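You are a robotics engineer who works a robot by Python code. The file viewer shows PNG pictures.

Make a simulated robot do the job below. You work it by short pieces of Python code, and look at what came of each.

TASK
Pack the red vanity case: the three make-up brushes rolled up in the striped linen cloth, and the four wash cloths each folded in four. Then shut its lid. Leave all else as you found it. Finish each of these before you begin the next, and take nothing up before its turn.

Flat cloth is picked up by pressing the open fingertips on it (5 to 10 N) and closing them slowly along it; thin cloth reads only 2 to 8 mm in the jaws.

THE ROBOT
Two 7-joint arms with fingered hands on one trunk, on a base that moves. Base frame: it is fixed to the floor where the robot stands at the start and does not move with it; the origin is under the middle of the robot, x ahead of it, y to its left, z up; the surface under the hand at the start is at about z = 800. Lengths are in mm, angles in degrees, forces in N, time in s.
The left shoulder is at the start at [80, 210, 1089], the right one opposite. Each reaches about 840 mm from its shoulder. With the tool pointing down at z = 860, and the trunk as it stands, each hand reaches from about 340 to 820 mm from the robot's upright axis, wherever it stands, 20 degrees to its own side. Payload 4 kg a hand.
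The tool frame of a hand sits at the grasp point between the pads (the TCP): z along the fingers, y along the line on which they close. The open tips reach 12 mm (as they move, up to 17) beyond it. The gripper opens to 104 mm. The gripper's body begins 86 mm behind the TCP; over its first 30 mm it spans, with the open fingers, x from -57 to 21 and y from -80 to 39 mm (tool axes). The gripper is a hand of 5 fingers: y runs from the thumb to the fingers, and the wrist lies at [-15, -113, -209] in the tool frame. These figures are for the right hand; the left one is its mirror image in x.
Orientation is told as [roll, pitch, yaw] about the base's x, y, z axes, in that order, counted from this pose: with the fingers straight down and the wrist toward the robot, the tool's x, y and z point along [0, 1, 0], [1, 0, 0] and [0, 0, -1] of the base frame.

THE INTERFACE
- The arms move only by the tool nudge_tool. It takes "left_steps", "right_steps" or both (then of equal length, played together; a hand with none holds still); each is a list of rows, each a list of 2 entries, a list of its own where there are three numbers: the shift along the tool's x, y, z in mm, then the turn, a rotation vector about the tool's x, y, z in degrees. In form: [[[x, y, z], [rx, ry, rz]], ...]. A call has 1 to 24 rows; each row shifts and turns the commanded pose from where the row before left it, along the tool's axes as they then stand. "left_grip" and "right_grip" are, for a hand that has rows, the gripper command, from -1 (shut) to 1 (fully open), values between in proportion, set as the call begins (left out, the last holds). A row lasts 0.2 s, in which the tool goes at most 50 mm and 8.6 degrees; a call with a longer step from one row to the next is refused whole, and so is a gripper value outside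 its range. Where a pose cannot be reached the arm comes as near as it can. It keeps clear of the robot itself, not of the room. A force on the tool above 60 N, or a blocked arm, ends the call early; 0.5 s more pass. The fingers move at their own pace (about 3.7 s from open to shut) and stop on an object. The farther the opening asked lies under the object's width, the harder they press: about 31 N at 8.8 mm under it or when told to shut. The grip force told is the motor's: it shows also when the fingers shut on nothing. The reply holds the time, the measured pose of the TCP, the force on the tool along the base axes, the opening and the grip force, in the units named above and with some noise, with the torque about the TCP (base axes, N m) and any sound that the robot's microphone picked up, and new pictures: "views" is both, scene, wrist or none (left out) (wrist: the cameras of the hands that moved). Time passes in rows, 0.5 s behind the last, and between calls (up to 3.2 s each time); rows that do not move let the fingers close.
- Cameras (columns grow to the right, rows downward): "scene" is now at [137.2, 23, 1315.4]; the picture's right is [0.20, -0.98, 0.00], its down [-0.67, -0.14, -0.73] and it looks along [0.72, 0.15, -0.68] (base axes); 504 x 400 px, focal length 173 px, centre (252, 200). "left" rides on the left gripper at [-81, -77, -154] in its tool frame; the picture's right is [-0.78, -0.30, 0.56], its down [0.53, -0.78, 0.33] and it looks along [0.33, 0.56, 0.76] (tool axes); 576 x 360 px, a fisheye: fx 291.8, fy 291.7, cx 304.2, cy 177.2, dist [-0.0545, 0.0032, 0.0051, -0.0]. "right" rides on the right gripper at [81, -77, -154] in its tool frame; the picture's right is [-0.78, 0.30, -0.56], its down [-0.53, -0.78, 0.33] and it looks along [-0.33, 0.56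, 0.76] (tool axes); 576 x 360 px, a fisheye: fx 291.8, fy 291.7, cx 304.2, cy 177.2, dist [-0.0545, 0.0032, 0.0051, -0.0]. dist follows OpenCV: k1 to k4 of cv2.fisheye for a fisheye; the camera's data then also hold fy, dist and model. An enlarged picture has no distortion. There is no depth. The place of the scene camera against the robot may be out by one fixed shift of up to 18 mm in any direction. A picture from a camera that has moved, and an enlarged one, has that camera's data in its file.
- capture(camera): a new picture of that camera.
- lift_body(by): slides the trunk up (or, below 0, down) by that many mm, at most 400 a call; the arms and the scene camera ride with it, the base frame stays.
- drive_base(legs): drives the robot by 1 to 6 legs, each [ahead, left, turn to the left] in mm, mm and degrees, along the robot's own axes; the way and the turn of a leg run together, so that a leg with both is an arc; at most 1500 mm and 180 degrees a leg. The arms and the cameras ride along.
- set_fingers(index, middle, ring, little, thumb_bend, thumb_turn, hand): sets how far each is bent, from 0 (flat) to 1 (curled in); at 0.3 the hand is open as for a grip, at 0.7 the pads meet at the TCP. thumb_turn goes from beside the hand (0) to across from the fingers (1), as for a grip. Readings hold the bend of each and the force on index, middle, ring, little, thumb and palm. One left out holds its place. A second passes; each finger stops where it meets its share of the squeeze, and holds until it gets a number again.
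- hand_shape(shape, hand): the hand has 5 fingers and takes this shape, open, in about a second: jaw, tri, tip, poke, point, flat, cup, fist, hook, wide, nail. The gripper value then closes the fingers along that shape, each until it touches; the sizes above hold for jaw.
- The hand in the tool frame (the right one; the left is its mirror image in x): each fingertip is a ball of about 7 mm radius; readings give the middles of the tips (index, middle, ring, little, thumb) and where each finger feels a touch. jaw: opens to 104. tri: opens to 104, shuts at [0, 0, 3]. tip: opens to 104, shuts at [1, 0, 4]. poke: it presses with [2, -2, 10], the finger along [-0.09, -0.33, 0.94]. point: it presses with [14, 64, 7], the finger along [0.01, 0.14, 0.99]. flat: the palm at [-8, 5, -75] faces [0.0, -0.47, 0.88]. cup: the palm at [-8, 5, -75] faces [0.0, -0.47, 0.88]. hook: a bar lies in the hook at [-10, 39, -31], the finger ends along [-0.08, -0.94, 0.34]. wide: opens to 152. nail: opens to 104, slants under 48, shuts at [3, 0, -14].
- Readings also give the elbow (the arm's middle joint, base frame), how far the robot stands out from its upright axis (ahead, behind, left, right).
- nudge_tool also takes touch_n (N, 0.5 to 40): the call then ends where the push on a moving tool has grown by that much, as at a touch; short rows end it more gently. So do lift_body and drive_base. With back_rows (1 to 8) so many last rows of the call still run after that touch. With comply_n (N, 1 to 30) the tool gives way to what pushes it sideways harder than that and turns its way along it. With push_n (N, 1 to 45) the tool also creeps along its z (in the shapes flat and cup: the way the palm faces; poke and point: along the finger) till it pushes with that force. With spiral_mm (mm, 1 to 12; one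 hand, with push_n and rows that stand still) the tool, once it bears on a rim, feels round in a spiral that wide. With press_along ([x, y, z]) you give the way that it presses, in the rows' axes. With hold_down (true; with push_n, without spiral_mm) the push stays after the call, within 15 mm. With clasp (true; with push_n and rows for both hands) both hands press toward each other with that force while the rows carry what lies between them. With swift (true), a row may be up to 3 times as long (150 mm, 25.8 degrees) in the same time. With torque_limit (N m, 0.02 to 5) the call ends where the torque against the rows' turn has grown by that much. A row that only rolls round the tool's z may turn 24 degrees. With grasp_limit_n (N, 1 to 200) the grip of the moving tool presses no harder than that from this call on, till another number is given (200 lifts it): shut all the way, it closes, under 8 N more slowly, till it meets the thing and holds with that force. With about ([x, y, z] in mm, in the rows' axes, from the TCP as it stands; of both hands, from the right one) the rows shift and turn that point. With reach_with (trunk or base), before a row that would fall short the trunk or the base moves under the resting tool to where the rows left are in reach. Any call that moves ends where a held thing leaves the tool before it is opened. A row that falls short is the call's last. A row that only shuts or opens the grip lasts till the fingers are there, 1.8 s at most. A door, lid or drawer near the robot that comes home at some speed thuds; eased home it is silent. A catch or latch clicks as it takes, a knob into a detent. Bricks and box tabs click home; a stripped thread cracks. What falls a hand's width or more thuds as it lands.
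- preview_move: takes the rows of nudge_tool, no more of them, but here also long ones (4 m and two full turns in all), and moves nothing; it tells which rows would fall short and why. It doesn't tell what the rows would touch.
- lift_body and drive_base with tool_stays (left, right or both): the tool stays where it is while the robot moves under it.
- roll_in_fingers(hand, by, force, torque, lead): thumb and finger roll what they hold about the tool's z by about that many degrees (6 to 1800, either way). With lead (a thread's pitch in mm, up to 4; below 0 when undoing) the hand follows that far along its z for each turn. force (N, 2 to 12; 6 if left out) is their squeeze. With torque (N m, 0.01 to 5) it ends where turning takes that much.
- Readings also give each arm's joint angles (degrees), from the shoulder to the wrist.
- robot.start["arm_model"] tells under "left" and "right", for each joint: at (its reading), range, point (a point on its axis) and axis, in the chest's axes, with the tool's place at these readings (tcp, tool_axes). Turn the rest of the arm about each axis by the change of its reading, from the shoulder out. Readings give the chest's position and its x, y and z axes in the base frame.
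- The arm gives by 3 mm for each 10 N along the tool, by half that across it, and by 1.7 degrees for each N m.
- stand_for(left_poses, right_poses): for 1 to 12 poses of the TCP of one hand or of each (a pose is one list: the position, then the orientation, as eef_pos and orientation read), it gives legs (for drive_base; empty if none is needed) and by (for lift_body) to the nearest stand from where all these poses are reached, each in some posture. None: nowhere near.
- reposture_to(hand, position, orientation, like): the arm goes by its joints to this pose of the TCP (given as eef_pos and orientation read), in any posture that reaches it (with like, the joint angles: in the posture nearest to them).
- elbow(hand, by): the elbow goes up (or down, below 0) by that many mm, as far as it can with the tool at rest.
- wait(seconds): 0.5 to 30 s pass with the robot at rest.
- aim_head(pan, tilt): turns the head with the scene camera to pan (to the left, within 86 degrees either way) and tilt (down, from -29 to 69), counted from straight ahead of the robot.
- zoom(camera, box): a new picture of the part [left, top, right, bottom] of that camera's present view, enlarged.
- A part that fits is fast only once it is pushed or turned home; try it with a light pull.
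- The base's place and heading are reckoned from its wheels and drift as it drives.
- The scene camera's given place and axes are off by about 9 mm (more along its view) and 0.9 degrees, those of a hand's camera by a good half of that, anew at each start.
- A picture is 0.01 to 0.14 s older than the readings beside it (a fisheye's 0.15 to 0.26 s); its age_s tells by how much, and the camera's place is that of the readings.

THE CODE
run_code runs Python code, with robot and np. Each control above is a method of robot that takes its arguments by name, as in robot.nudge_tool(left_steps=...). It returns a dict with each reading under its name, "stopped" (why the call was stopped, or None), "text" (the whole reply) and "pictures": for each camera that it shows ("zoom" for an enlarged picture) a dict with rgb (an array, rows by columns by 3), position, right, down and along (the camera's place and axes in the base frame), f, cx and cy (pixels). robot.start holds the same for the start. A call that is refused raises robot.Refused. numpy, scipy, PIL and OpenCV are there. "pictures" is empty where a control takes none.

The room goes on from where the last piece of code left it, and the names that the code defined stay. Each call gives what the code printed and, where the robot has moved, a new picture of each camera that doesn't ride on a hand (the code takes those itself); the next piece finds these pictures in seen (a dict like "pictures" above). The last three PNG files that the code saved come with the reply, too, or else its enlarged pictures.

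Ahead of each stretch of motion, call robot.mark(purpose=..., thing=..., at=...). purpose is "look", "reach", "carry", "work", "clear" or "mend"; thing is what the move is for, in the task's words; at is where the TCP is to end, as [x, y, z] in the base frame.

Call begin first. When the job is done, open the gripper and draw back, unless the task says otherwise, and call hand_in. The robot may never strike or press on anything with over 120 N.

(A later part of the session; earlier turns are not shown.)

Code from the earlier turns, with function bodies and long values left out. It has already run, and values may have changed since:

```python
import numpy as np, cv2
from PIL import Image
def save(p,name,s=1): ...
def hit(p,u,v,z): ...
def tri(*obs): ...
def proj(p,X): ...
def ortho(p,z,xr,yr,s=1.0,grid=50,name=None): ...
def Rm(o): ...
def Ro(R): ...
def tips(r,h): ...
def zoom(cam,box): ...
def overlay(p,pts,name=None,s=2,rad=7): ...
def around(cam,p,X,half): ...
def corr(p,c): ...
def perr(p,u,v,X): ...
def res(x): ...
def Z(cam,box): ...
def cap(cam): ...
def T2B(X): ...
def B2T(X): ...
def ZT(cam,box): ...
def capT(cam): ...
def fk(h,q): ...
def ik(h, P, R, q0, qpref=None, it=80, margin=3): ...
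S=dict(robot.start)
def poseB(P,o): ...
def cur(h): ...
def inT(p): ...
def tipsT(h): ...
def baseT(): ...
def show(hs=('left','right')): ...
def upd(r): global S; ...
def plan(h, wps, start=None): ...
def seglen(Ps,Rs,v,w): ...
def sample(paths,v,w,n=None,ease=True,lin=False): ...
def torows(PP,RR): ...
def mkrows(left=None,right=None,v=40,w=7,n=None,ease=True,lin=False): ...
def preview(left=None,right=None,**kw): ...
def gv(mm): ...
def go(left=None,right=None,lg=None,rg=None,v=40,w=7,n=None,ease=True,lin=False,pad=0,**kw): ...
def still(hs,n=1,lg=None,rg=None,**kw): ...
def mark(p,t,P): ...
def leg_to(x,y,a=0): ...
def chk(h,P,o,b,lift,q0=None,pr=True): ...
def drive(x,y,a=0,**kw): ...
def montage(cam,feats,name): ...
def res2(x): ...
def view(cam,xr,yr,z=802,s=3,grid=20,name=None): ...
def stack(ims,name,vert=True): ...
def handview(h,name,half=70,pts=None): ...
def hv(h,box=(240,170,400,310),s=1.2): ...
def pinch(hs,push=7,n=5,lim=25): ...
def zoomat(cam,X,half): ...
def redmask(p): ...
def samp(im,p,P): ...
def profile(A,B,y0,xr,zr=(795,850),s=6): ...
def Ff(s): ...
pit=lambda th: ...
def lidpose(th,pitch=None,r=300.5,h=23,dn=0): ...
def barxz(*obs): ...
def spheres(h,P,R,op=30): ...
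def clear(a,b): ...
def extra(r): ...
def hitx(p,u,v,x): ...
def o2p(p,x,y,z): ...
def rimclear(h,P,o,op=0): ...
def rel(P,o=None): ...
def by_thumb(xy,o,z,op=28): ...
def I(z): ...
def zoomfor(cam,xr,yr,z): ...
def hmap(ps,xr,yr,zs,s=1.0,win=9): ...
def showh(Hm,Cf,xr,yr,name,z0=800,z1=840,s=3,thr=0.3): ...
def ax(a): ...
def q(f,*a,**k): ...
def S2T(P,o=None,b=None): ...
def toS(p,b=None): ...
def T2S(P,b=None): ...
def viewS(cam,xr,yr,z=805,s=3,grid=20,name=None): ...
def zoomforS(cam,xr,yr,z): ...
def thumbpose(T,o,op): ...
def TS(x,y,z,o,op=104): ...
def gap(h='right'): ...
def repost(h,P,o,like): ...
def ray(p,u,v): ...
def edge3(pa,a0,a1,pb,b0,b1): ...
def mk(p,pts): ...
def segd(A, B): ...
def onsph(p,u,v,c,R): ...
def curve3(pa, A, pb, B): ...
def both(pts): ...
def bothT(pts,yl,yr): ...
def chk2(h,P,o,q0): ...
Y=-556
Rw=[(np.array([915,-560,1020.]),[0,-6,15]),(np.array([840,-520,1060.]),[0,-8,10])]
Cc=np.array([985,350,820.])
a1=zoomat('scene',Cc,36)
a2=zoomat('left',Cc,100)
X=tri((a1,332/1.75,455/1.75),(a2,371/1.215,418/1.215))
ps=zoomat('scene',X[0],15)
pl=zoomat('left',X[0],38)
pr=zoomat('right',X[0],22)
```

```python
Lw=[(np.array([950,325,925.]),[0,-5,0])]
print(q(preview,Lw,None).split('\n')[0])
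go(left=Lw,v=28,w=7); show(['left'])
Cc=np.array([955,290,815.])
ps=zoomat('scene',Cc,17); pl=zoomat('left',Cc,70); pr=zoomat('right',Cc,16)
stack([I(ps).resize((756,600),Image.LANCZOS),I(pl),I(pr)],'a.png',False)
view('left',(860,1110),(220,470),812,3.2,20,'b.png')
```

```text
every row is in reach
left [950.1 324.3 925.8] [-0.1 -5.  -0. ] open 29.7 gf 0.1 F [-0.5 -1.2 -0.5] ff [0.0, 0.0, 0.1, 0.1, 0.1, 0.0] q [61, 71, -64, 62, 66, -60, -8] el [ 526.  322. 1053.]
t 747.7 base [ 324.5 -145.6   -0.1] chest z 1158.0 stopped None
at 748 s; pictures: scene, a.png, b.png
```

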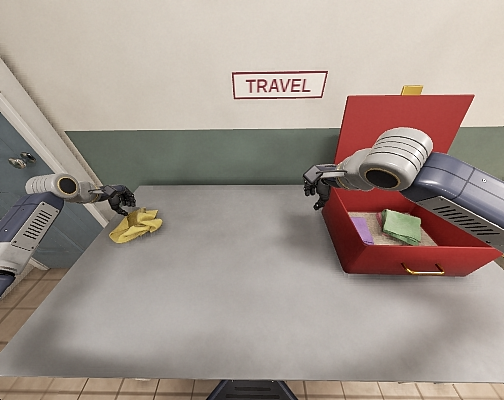

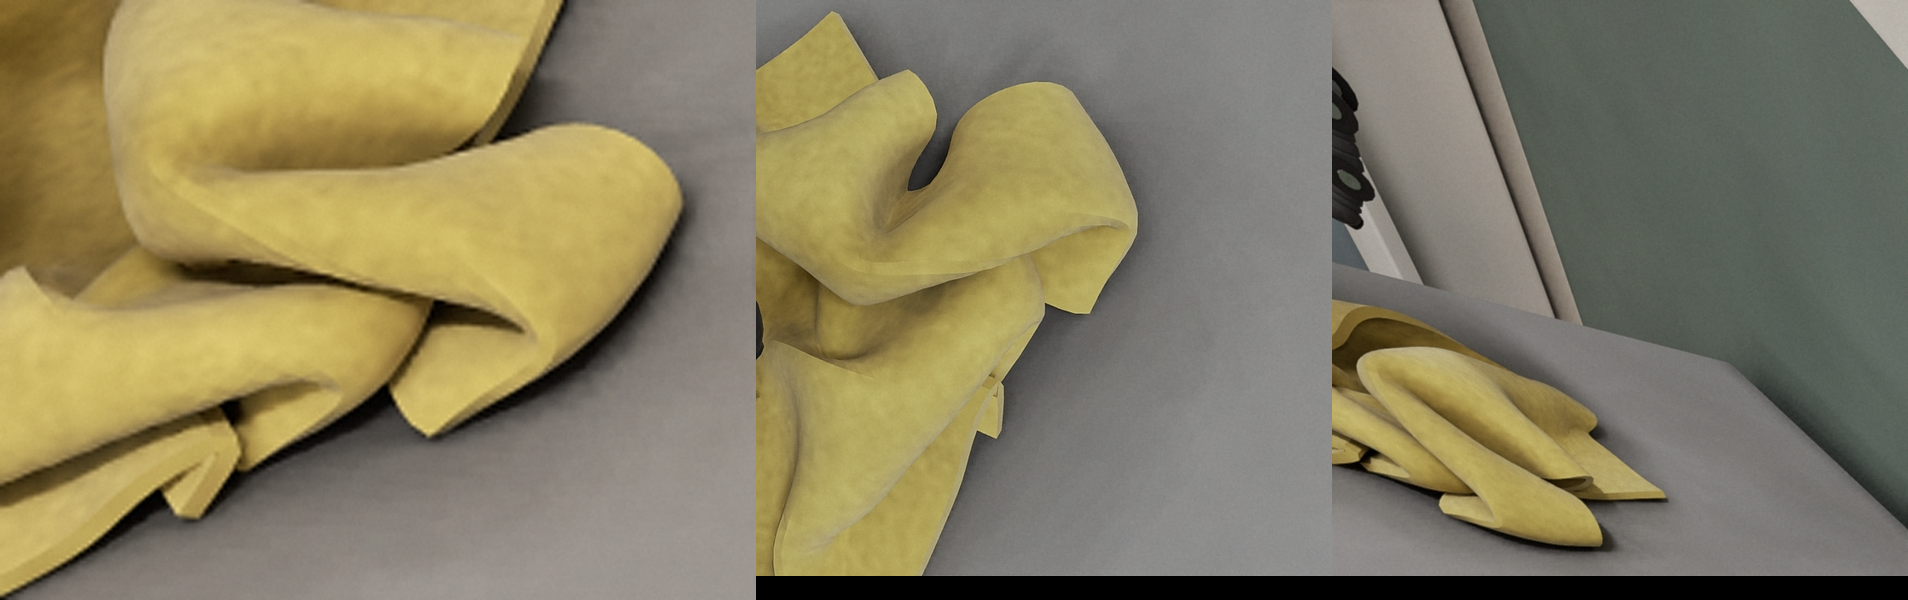

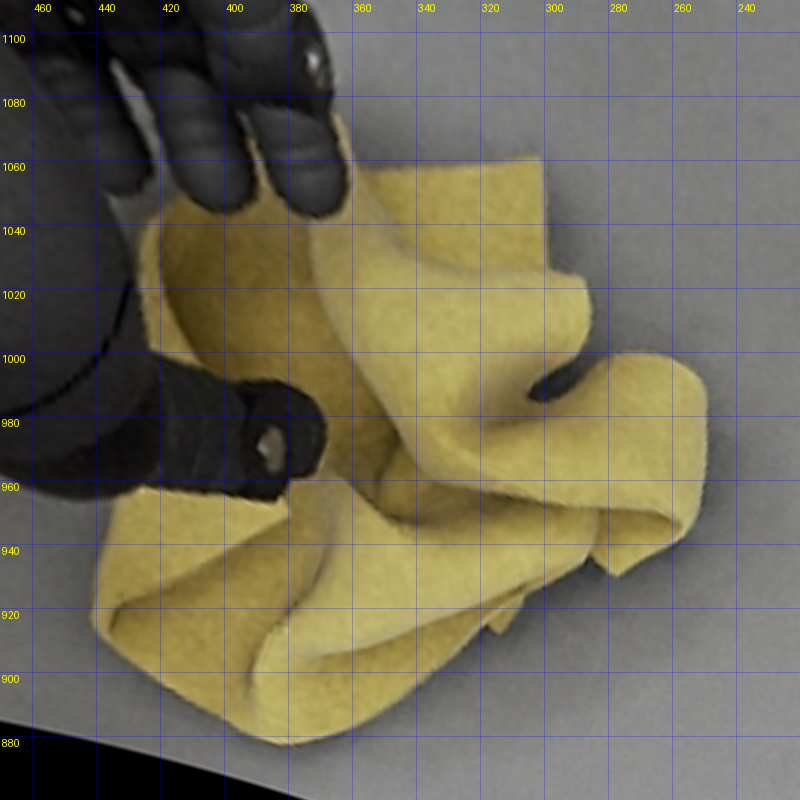

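```python
xr=(920,1040); yr=(235,350)
pp=[zoomfor(c,xr,yr,(800,855)) for c in ('scene','left')]
Hm,Cf=hmap(pp,xr,yr,np.arange(796,860,1.0),win=9)
showh(Hm,Cf,xr,yr,'c.png',800,860,5,0.2)
for y in (255,262,270,280,290,305): print(y,[int(Hm[xr[1]-x,yr[1]-y]) for x in range(940,1011,7)])
print('lobe end',curve3(pl,[(378,232),(381,205),(355,155),(320,100),(285,83)],ps,np.array([(553,362),(610,310),(660,245),(683,195),(660,155),(620,132),(570,124)],float)/1.5))
```

```text
255 [808, 808, 808, 807, 806, 805, 831, 826, 811, 808, 820]
262 [807, 822, 819, 832, 859, 826, 829, 824, 821, 803, 798]
270 [805, 823, 820, 832, 827, 848, 824, 823, 821, 819, 827]
280 [833, 833, 839, 813, 806, 819, 824, 821, 820, 822, 822]
290 [838, 836, 836, 834, 831, 830, 828, 824, 821, 821, 821]
305 [838, 836, 835, 847, 858, 855, 841, 842, 848, 844, 844]
lobe end [(array([944.3, 256.1, 809.2]), [0.5, 0.5]), (array([949.3, 251.8, 811.1]), [0.0, 0.0]), (array([966.3, 250.2, 807.2]), [0.0, 0.0]), (array([986.4, 249.8, 805.9]), [0.1, 0.1]), (array([995.8, 255.3, 808.2]), [0.0, 0.0])]
at 748 s; pictures: c.png
```

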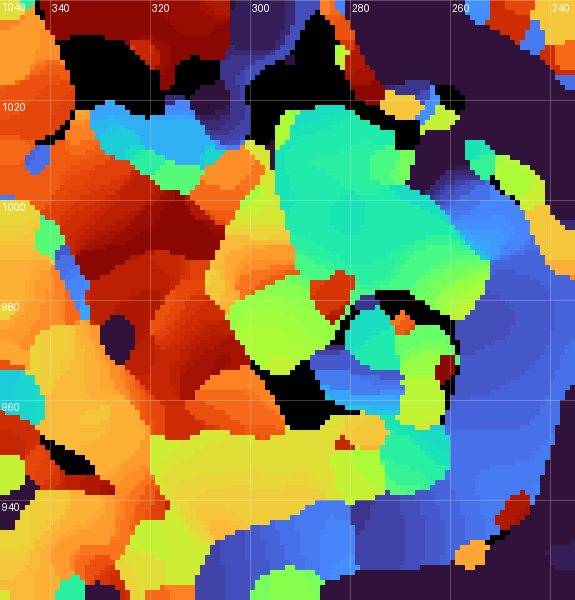

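```python
og=[12,-2,0]
Lw=[(np.array([974,280,870.]),og),(np.array([977,268,845.]),og),(np.array([977,267,818.]),og)]
print(q(preview,Lw,None).split('\n')[0])
mark('reach','yellow wash cloth',Lw[-1][0])
go(left=Lw,v=20,w=6); show(['left']); print(tipsT('left').round().tolist())
pinch(['left'],push=5); print(gap('left'))
Cc=np.array([977,267,820.])
stack([I(zoomat('scene',Cc,17)),I(zoomat('left',Cc,80))],'a.png',False)
```

```text
every row is in reach
left [977.5 265.1 823.2] [12.3 -2.2 -0.2] open 30.6 gf 0.1 F [-1.1 -2.1 10.2] ff [0.0, 0.1, 0.1, 0.0, 0.0, 0.0] q [51, 65, -77, 60, 44, -51, 9] el [ 560.  289. 1027.]
t 749.8 base [ 324.5 -145.6   -0.1] chest z 1158.3 stopped None
[[1001.0, 260.0, 819.0], [1000.0, 276.0, 824.0], [1001.0, 292.0, 829.0], [1001.0, 304.0, 846.0], [955.0, 268.0, 821.0]]
left [977.7 265.  822.7] [12.2 -2.3 -0.2] open 0.0 gf 24.9 F [ 2.8 -0.8  4.8] ff [0.0, 0.0, 0.1, 0.0, 0.0, 0.0] q [52, 65, -77, 61, 44, -51, 9] el [ 559.  290. 1026.]
t 753.4 base [ 324.5 -145.6   -0.1] chest z 1158.1 stopped None
[9.1, 8.9]
at 753 s; pictures: scene, a.png
```

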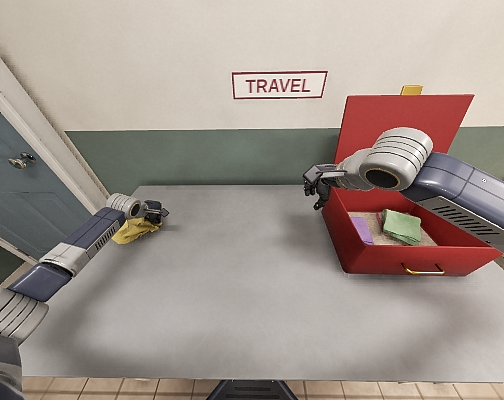

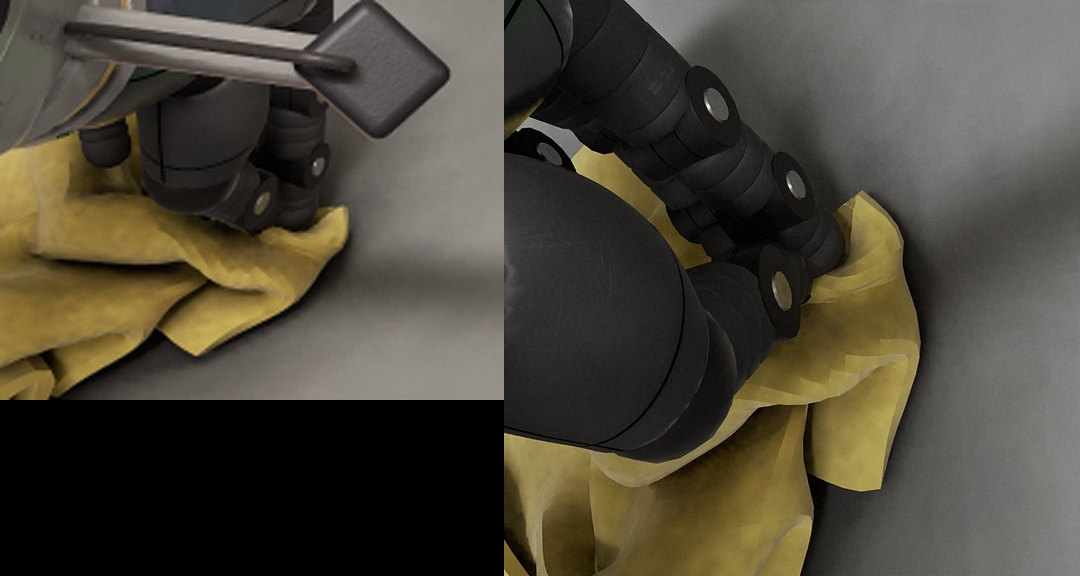

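```python
mark('mend','yellow wash cloth',[985,320,900])
go(left=[(np.array([978,268,850.]),[10,-2,0]),(np.array([985,335,915.]),[0,-2,0])],lg=46,v=22,w=6,pad=2); show(['left'])
xr=(900,1070); yr=(235,390)
pp=[zoomfor(c,xr,yr,(800,865)) for c in ('scene','left')]
Hm,Cf=hmap(pp,xr,yr,np.arange(796,870,1.0),win=9)
a=showh(Hm,Cf,xr,yr,'c.png',800,865,4,0.2)
c=ortho(pp[1],835,xr,yr,4,20)
stack([a,c,I(pp[0])],'a.png',False)
```

```text
left [984.7 335.5 913.2] [-0.3 -1.7  0.2] open 45.8 gf 0.0 F [-0.8 -2.2 -0.5] ff [0.1, 0.1, 0.0, 0.1, 0.1, 0.0] q [52, 75, -63, 45, 70, -60, -14] el [ 570.  303. 1072.]
t 755.3 base [ 324.5 -145.6   -0.1] chest z 1157.9 stopped None
at 755 s; pictures: scene, c.png, a.png
```

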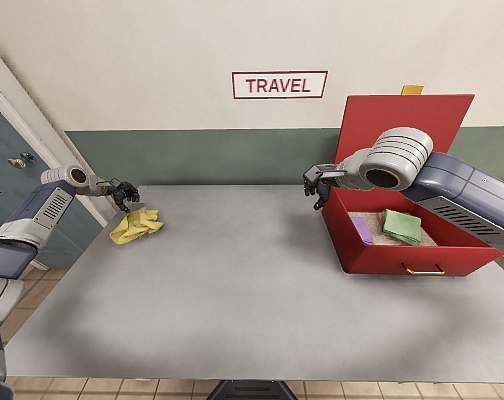

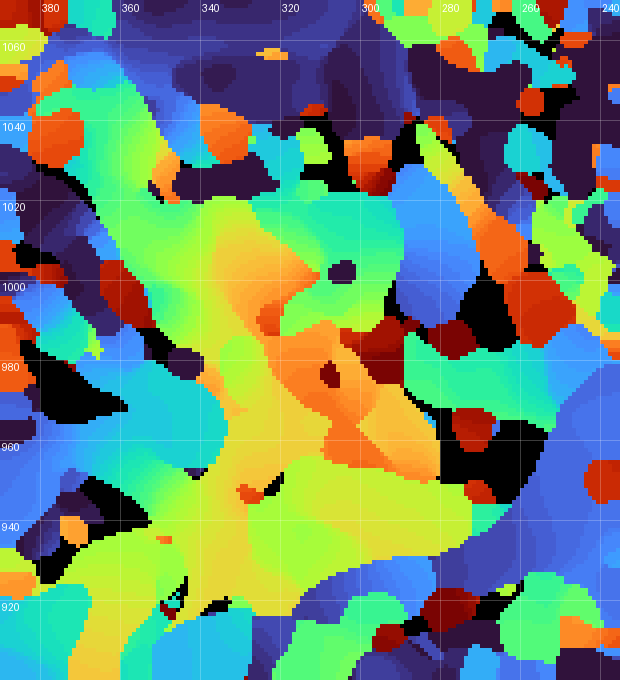

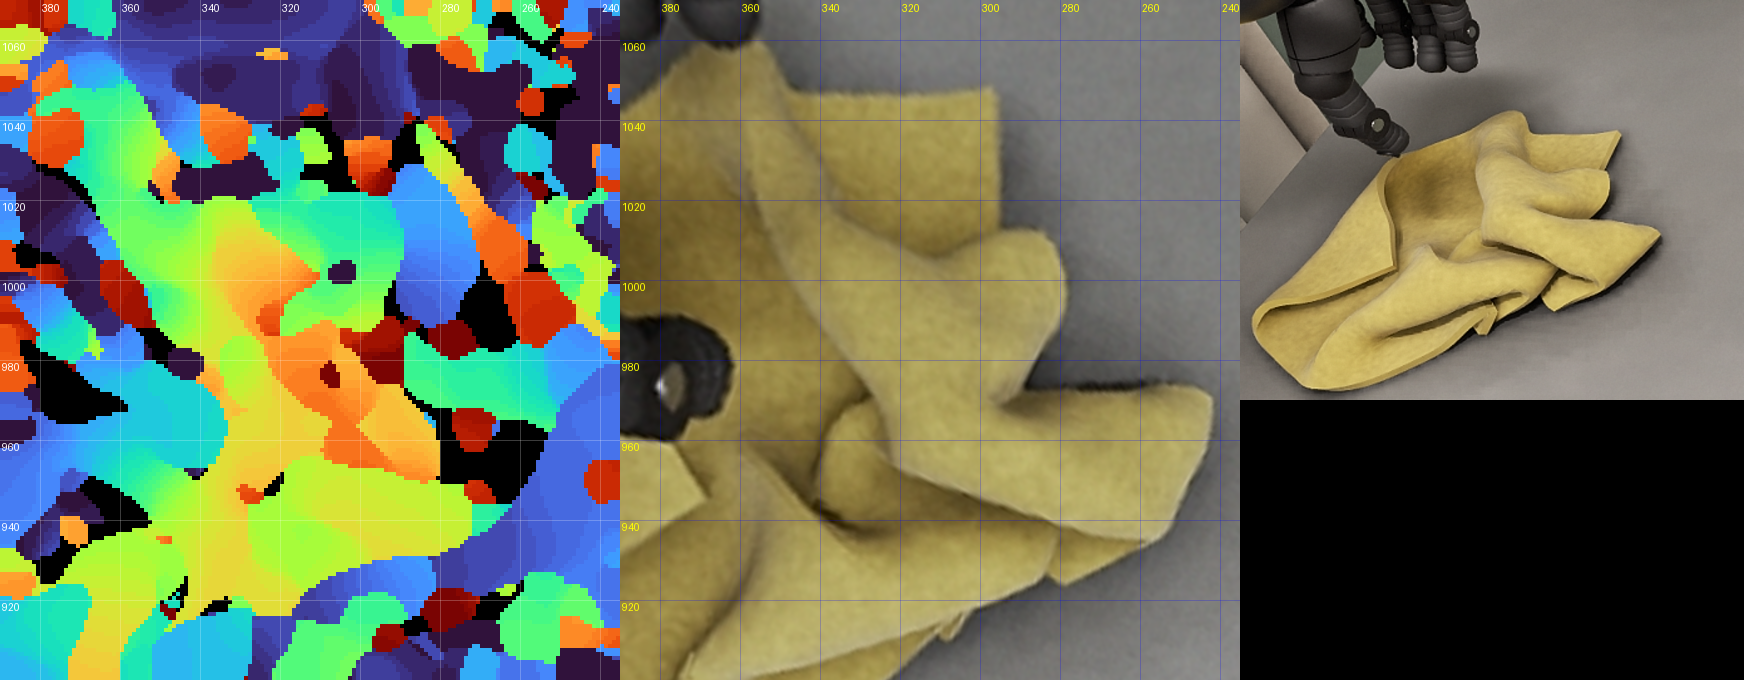

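```python
og=[8,-2,0]
Lw=[(np.array([968,280,872.]),og),(np.array([963,263,848.]),og),(np.array([963,262,818.]),og)]
mark('reach','yellow wash cloth',Lw[-1][0])
go(left=Lw,v=20,w=6); show(['left']); print(tipsT('left').round().tolist())
Cc=np.array([965,265,820.])
b1=[I(zoomat('scene',Cc,17)),I(zoomat('left',Cc,80))]
pinch(['left'],push=4,n=6); print(gap('left'))
stack(b1+[I(zoomat('left',Cc,80))],'a.png',False)
```

```text
left [962.8 263.2 817.7] [ 8.4 -2.1  0.1] open 46.0 gf 0.1 F [ 0.7 -0.7  2.9] ff [0.0, 0.0, 0.0, 0.0, 0.0, 0.0] q [55, 63, -76, 64, 46, -52, 7] el [ 543.  293. 1015.]
t 757.3 base [ 324.5 -145.6   -0.1] chest z 1157.6 stopped None
[[993.0, 258.0, 814.0], [994.0, 274.0, 816.0], [993.0, 290.0, 822.0], [993.0, 303.0, 837.0], [932.0, 264.0, 813.0]]
left [962.5 263.8 816.8] [ 8.5 -2.2 -0. ] open 0.0 gf 24.5 F [-0.3  0.3  5.8] ff [0.0, 0.1, 0.0, 0.0, 0.0, 0.1] q [55, 62, -75, 64, 46, -51, 7] el [ 543.  293. 1014.]
t 761.3 base [ 324.5 -145.6   -0.1] chest z 1157.6 stopped None
[18.6, 22.2]
at 761 s; pictures: scene, a.png
```

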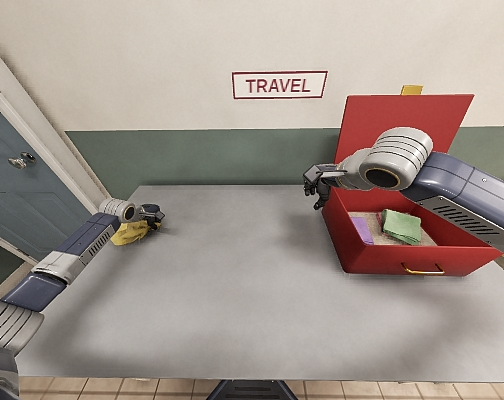

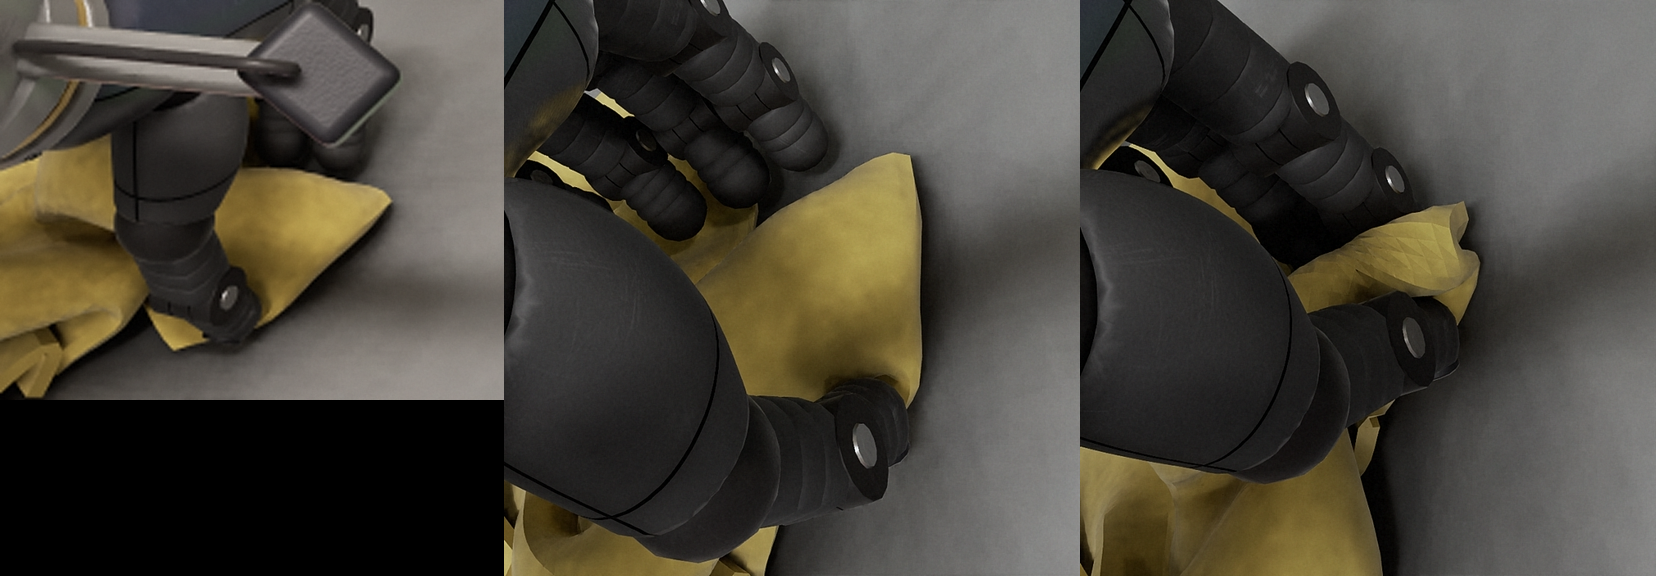

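```python
Lw=[(np.array([955,268,900.]),[5,-3,0]),(np.array([915,235,1040.]),[2,-8,-5]),(np.array([850,110,1135.]),[0,-13,-15]),(np.array([820,20,1150.]),[0,-15,-20])]
Rw=[(np.array([845,-305,1060.]),[8,-7,9]),(np.array([838,-275,1060.]),[22,-5,7]),(np.array([825,-220,1058.]),[42,-2,5]),(np.array([818,-175,1055.]),[52,0,4])]
print(q(preview,Lw,Rw).split('\n')[0])
mark('work','yellow wash cloth',Lw[-1][0])
go(left=Lw,right=Rw,v=24,w=6,pad=4); show(['left','right']); print(gap('left'))
Cc=np.array([820,10,1000.])
ps=zoomat('scene',Cc,65); pl=zoomat('left',Cc,120); pr=zoomat('right',Cc,135)
stack([I(ps),I(pl),I(pr)],'a.png',False)
```

```text
every row is in reach
left [ 821.4   20.7 1149.7] [ -0.6 -14.8 -19.9] open 0.0 gf 25.2 F [ 0.2 -0.2 -0.1] ff [0.0, 0.0, 0.1, 0.0, 0.0, 0.0] q [54, 91, -51, 110, 75, -84, 33] el [ 571.  317. 1150.]
right [ 818.3 -175.3 1054.6] [51.9  0.2  3.8] open 34.5 gf 0.0 F [ 0.6 -3.   3. ] ff [0.1, 0.0, 0.0, 0.0, 0.0, 0.0] q [50, 67, -69, 110, 72, -56, 66] el [ 566. -576. 1034.]
t 766.7 base [ 324.5 -145.6   -0.1] chest z 1158.8 stopped None
[18.4, 20.8]
at 768 s; pictures: scene, a.png
```

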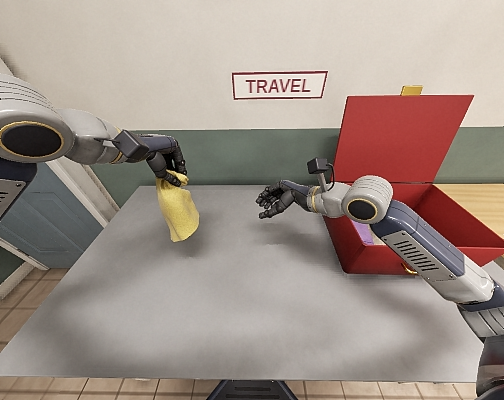

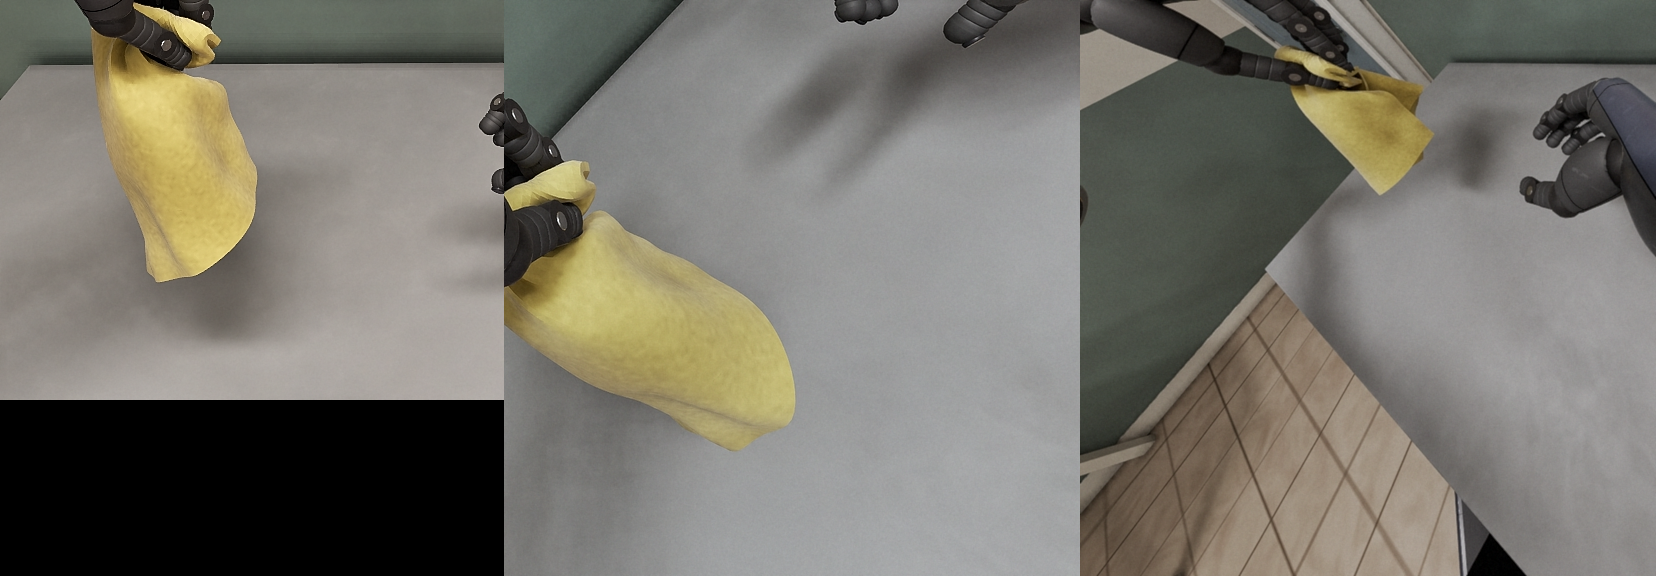

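```python
upd(robot.wait(seconds=2))
Cc=np.array([825,35,1050.])
ps=zoomat('scene',Cc,42); pl=zoomat('left',Cc,95); pr=zoomat('right',Cc,62)
stack([I(ps).resize((756,600),Image.LANCZOS),I(pl),I(pr)],'a.png',False)
```

```text
at 772 s; pictures: scene, a.png
```

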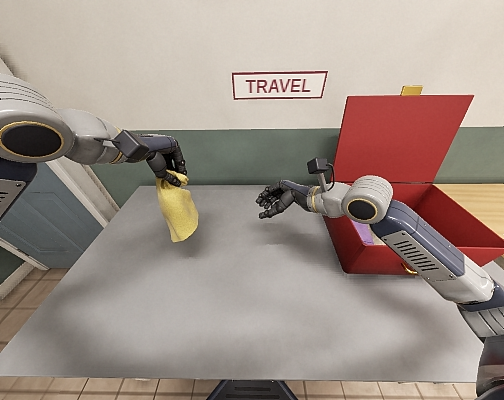

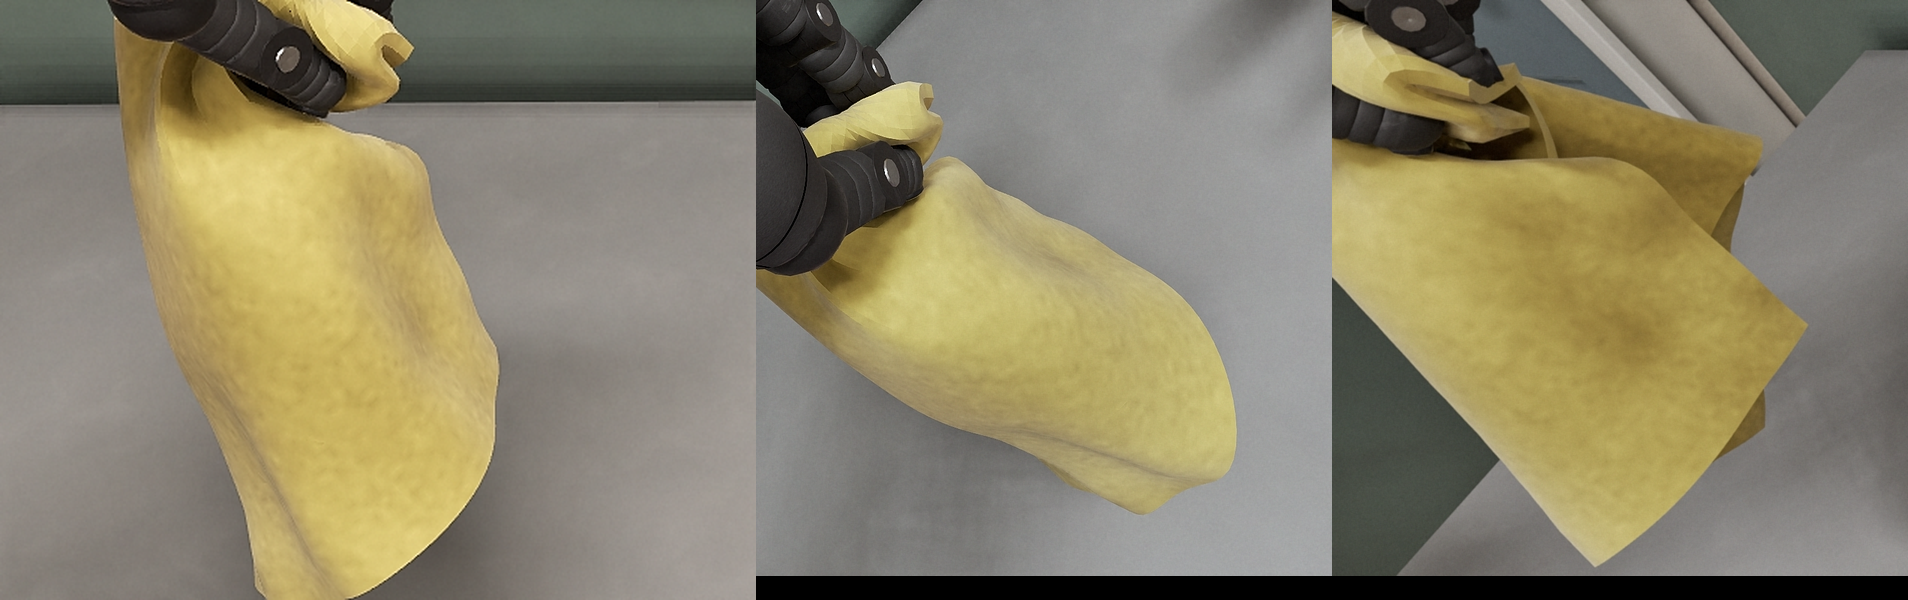

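```python
print(tri((pr,475,325),(ps,497/1.5,355/1.5)))
o,d=ray(pr,475,325); print([(o+d*(y-o[1])/d[1]).round().tolist() for y in (-10,10,30,50)])
print(curve3(pr,[(440,375),(400,430),(340,500),(270,562)],ps,np.array([(497,355),(496,440),(470,510),(420,565),(360,597),(300,610)],float)/1.5))
```

```text
(array([ 834. ,    8.1, 1018.2]), [0.5, 0.5])
[[828.0, -10.0, 1033.0], [835.0, 10.0, 1017.0], [842.0, 30.0, 1002.0], [849.0, 50.0, 986.0]]
[(array([ 811.1,    1.5, 1022.9]), [0.1, 0.1]), (array([ 788.5,   -4.9, 1027.9]), [0.0, 0.0]), (array([ 762.8,   -5. , 1030.4]), [0.0, 0.0]), (array([ 740.8,    3.8, 1030.7]), [0.2, 0.2])]
at 772 s; pictures: none, as the robot has not moved
```

```python
Lw=[(np.array([815,0,1150.]),[0,-15,-90])]
Rw=[(np.array([812,-135,1065.]),[58,0,4])]
print(q(preview,Lw,Rw).split('\n')[0],clear(spheres('left',Lw[0][0],Rm(Lw[0][1]),0),spheres('right',np.array([805,0,1035.]),Rm([62,0,4]),36)))
go(left=Lw,right=Rw,v=20,w=5,pad=6); show(['left','right'])
upd(robot.wait(seconds=1.5))
Cc=np.array([812,-5,1045.])
ps=zoomat('scene',Cc,36); pl=zoomat('left',Cc,90); pr=zoomat('right',Cc,85)
stack([I(ps),I(pl),I(pr)],'a.png',False)
```

```text
every row is in reach (71, [826.0, -8.0, 1148.0], [837.0, -58.0, 1075.0])
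left [ 814.9   -0.2 1149.9] [  0.1 -14.7 -89.8] open 0.0 gf 25.0 F [1.1 0.5 0.2] ff [0.0, 0.0, 0.1, 0.0, 0.0, 0.0] q [38, 85, -43, 72, 113, -101, -45] el [ 631.  262. 1118.]
right [ 811.3 -134.4 1065. ] [58.1 -0.3  4.2] open 34.5 gf 0.1 F [ 0.9 -1.5  2.6] ff [0.0, 0.1, 0.0, 0.1, 0.0, 0.0] q [45, 63, -69, 112, 66, -53, 73] el [ 579. -555. 1017.]
t 775.8 base [ 324.5 -145.6   -0.1] chest z 1158.1 stopped None
at 778 s; pictures: scene, a.png
```

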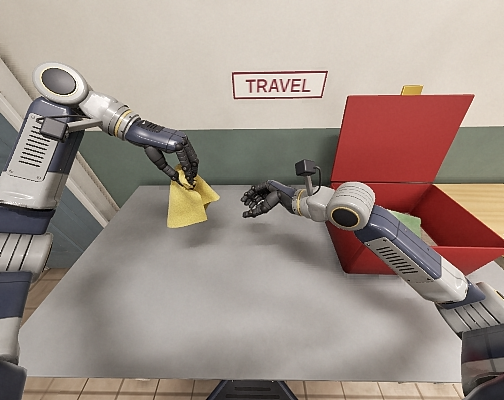

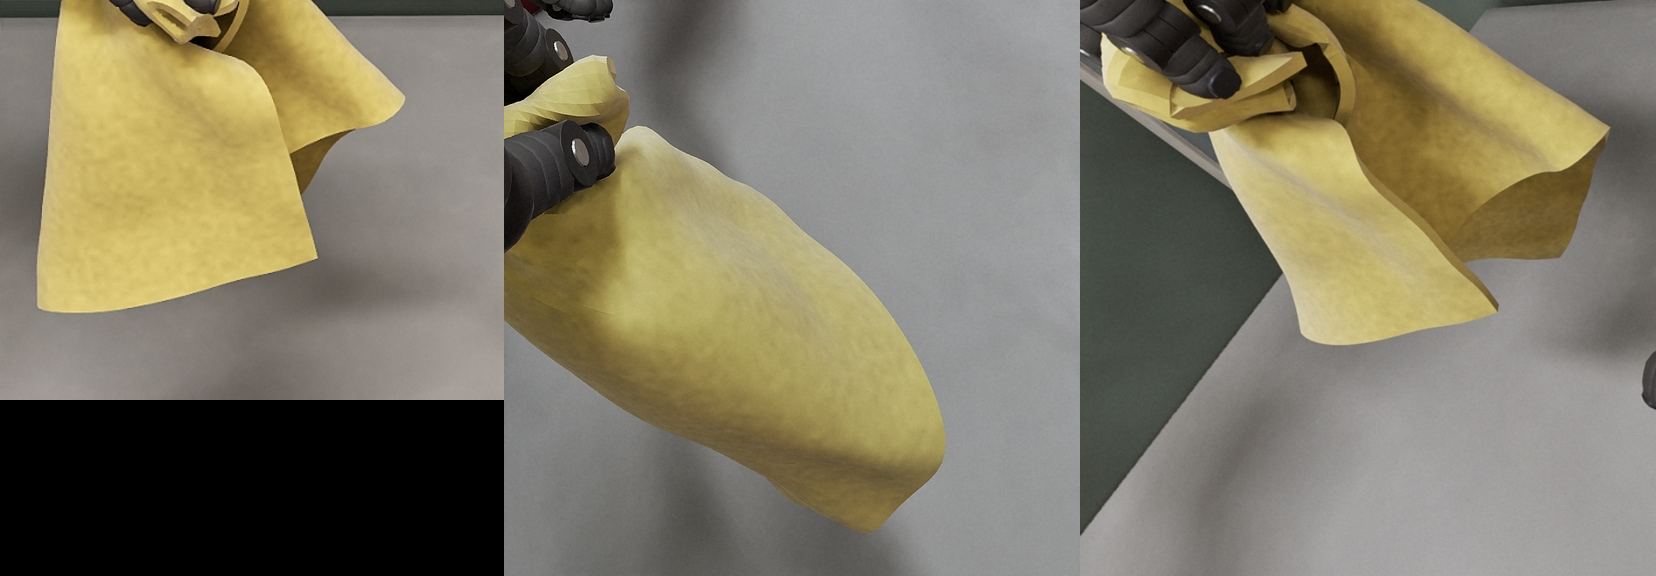

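```python
N=tri((ps,317,258),(pr,417,308)); print(N)
top=curve3(pr,[(390,278),(355,238),(320,203),(290,175)],ps,np.array([(317,258),(305,205),(292,158),(277,112),(265,80),(245,62)],float)); print('top',top)
print('low',curve3(ps,[(270,271),(210,289),(140,306)],pr,np.array([(417,310),(380,320),(330,330),(290,342),(250,345),(222,335)],float)))
print('far lobe',tri((ps,405,98),(pr,529,130)))
```

```text
(array([ 806. ,  -24.8, 1020.8]), [0.3, 0.3])
top [(array([ 808. ,  -24.6, 1039.9]), [0.1, 0.1]), (array([ 810.9,  -23.7, 1061.9]), [0.1, 0.1]), (array([ 812.4,  -22.6, 1080.9]), [0.1, 0.1]), (array([ 813.1,  -21.6, 1095.2]), [0.1, 0.1])]
low [(array([ 790.9,  -11.5, 1030.7]), [0.0, 0.0]), (array([ 780.4,    8.2, 1032.5]), [0.0, 0.0]), (array([ 772.9,   32.5, 1031.9]), [0.0, 0.0])]
far lobe (array([ 879.3,  -51.8, 1041.6]), [0.1, 0.1])
at 778 s; pictures: none, as the robot has not moved
```

```python
oR=[72,0,22]; GR=np.array([800,-15,1046.]); W1=GR-Rm(oR)[:,2]*55
print(q(preview,None,[(W1,oR),(GR,oR)]).split('\n')[0], clear(spheres('left',cur('left')[0],Rm([0,-15,-90]),0),spheres('right',GR,Rm(oR),36))[0])
qR=np.array(S['right_joint angles'],float); chk2('right',GR,oR,qR)
mark('reach','yellow wash cloth',GR)
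go(right=[(W1,oR),(GR,oR)],v=18,w=5,pad=1); show(['right'])
Cc=GR
ps=zoomat('scene',Cc,24); pr=zoomat('right',Cc,70)
stack([I(ps),I(pr)],'a.png',False)
```

```text
every row is in reach 74
[ 24.  54. -65.  92.  85. -42.  48.] el [ 611. -472.  976.] wr [ 768. -246. 1096.] rim 126 0
right [ 799.3  -14.1 1046.3] [72.1 -0.1 22.3] open 34.5 gf 0.2 F [-0.1 -2.6  0.8] ff [0.1, 0.0, 0.0, 0.0, 0.1, 0.0] q [26, 56, -68, 93, 87, -39, 48] el [ 618. -479.  985.]
t 779.8 base [ 324.5 -145.6   -0.1] chest z 1158.2 stopped None
at 780 s; pictures: scene, a.png
```

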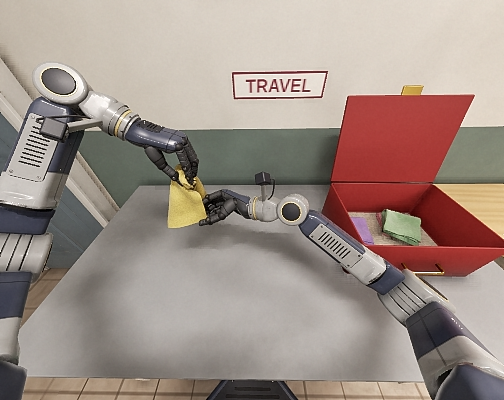

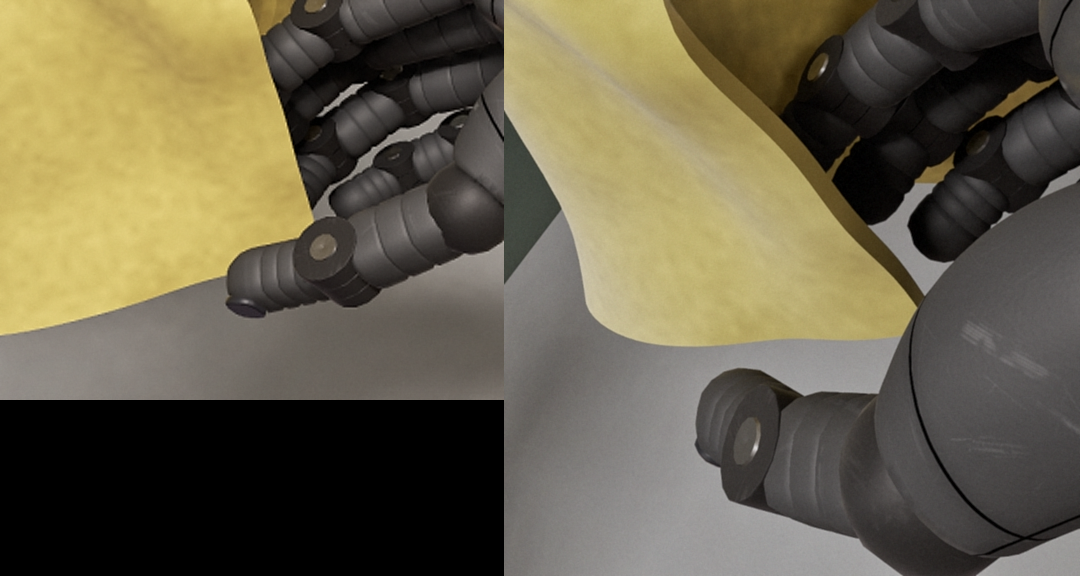

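```python
go(right=[(GR+Rm(oR)[:,2]*2,oR)],rg=0,n=2,ease=False,pad=10,grasp_limit_n=25); show(['right']); print(gap('right'))
stack([I(zoomat('scene',Cc,24)),I(zoomat('right',Cc,70))],'b.png',False)
Rw=[(np.array([805,-70,1088.]),[45,-5,28]),(np.array([812,-120,1133.]),[10,-11,50]),(np.array([818,-142,1155.]),[-22,-15,90])]
Lw=[(np.array([815,45,1180.]),[-8,-12,-68]),(np.array([815,70,1125.]),[-30,-6,-35]),(np.array([812,15,1055.]),[-54,0,-8])]
print([clear(spheres('left',l[0],Rm(l[1]),40),spheres('right',r_[0],Rm(r_[1]),0))[0] for l,r_ in zip(Lw,Rw)])
print(q(preview,Lw,Rw).split('\n')[0])
```

```text
right [ 800.1  -14.  1045.6] [72.2  0.  21.7] open 0.0 gf 25.4 F [ 0.4 -2.7  2.2] ff [0.0, 0.1, 0.1, 0.0, 0.0, 0.0] q [26, 56, -68, 93, 86, -39, 49] el [ 616. -480.  984.]
t 783.0 base [ 324.5 -145.6   -0.1] chest z 1158.2 stopped None
[12.7, 16.3]
[97, 138, 155]
every row is in reach
at 784 s; pictures: scene, b.png
```

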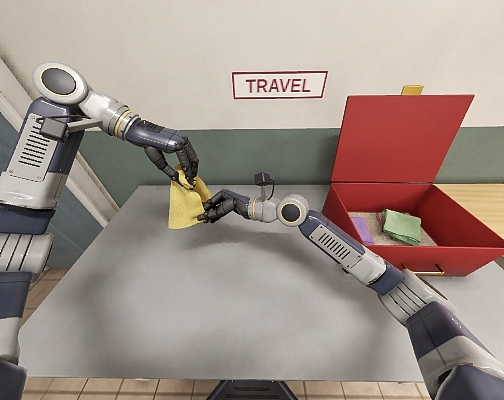

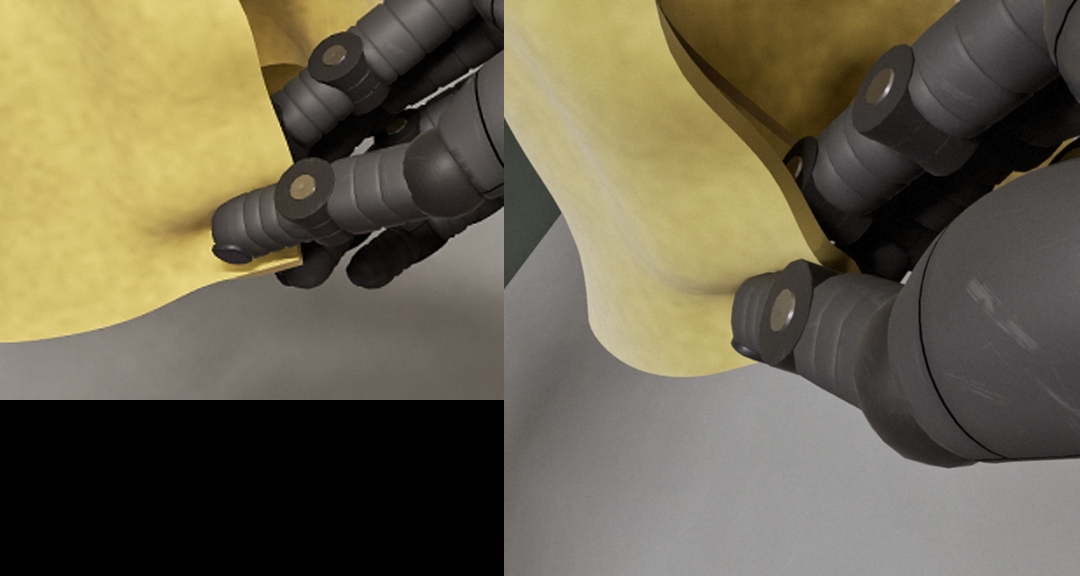

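```python
import inspect
print(Lw); print(Rw)
show(['left','right'])
```

```text
[(array([ 815.,   45., 1180.]), [-8, -12, -68]), (array([ 815.,   70., 1125.]), [-30, -6, -35]), (array([ 812.,   15., 1055.]), [-54, 0, -8])]
[(array([ 805.,  -70., 1088.]), [45, -5, 28]), (array([ 812., -120., 1133.]), [10, -11, 50]), (array([ 818., -142., 1155.]), [-22, -15, 90])]
left [ 814.9    0.2 1149.8] [  0.1 -14.7 -89.8] open 0.0 gf 24.6 F [ 1.6  0.3 -0.4] ff [0.1, 0.0, 0.0, 0.0, 0.0, 0.0] q [38, 85, -43, 72, 113, -101, -45] el [ 631.  262. 1118.]
right [ 800.1  -14.  1045.6] [72.2  0.  21.7] open 0.0 gf 25.4 F [ 0.4 -2.7  2.2] ff [0.0, 0.1, 0.1, 0.0, 0.0, 0.0] q [26, 56, -68, 93, 86, -39, 49] el [ 616. -480.  984.]
t 783.0 base [ 324.5 -145.6   -0.1] chest z 1158.2 stopped None
at 784 s; pictures: none, as the robot has not moved
```

```python
z=zoomat('scene',np.array([805,-5,1040.]),45)
save(z,'a.png')
```

```text
at 784 s; pictures: a.png
```

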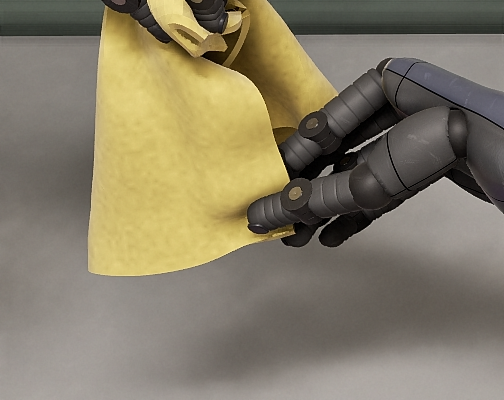

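```python
mark('work','yellow wash cloth (hang it by one corner)',[818,-142,1155])
r=still(['left'],n=1,lg=40)
r=go(left=Lw,right=Rw,v=22,w=6,pad=4)
show(['left','right'])
z=zoomat('scene',np.array([815,-100,1060.]),110)
save(z,'a.png')
pl=capT('left'); save(pl,'b.png',1.5)
```

```text
left [ 811.4   15.1 1054.8] [-53.8  -0.2  -8.2] open 41.6 gf 0.1 F [ 2.1 -1.4  0.9] ff [0.0, 0.1, 0.0, 0.1, 0.0, 0.1] q [65, 58, -58, 102, 94, -71, 34] el [496. 301. 992.]
right [ 818.  -141.7 1155.3] [-21.9 -15.   90. ] open 0.0 gf 24.4 F [ 0.7 -1.6  0.1] ff [0.0, 0.0, 0.0, 0.0, 0.1, 0.0] q [31, 89, -53, 93, 97, -71, -32] el [ 654. -523. 1140.]
t 790.1 base [ 324.5 -145.6   -0.1] chest z 1158.0 stopped None
at 791 s; pictures: scene, a.png, b.png
```

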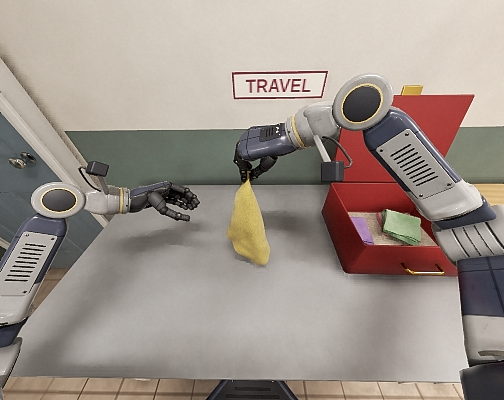

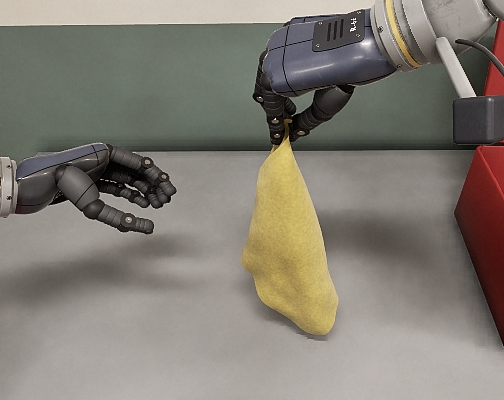

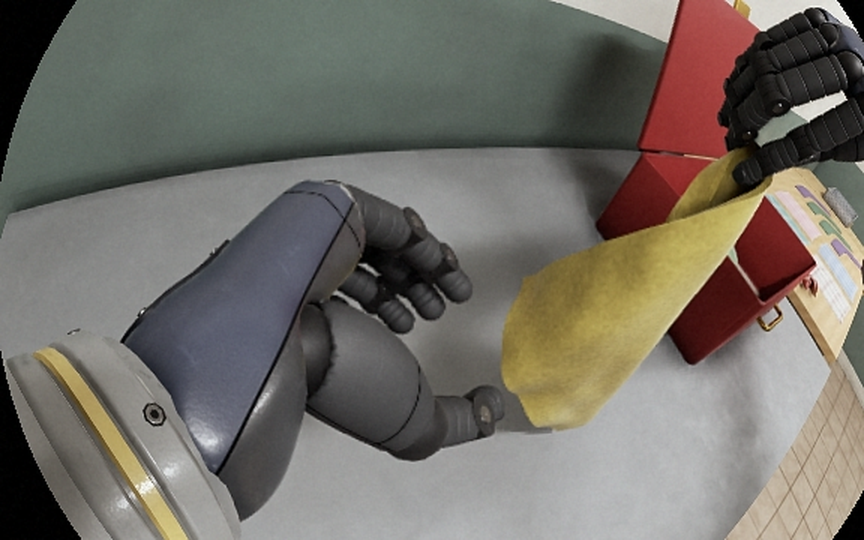

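```python
X=np.array([818,-142,990.])
zs=zoomat('scene',X,55); zl=zoomat('left',X,110); zr=zoomat('right',X,130)
save(zs,'a.png',1.5); save(zl,'b.png',1.5); save(zr,'c.png',1.5)
print(tipsT('right'))
```

```text
[[ 812.1 -132.9 1149.2]
 [ 830.4 -141.6 1156.7]
 [ 843.3 -144.4 1165.2]
 [ 853.5 -146.5 1182.1]
 [ 818.3 -145.  1151.5]]
at 791 s; pictures: a.png, b.png, c.png
```

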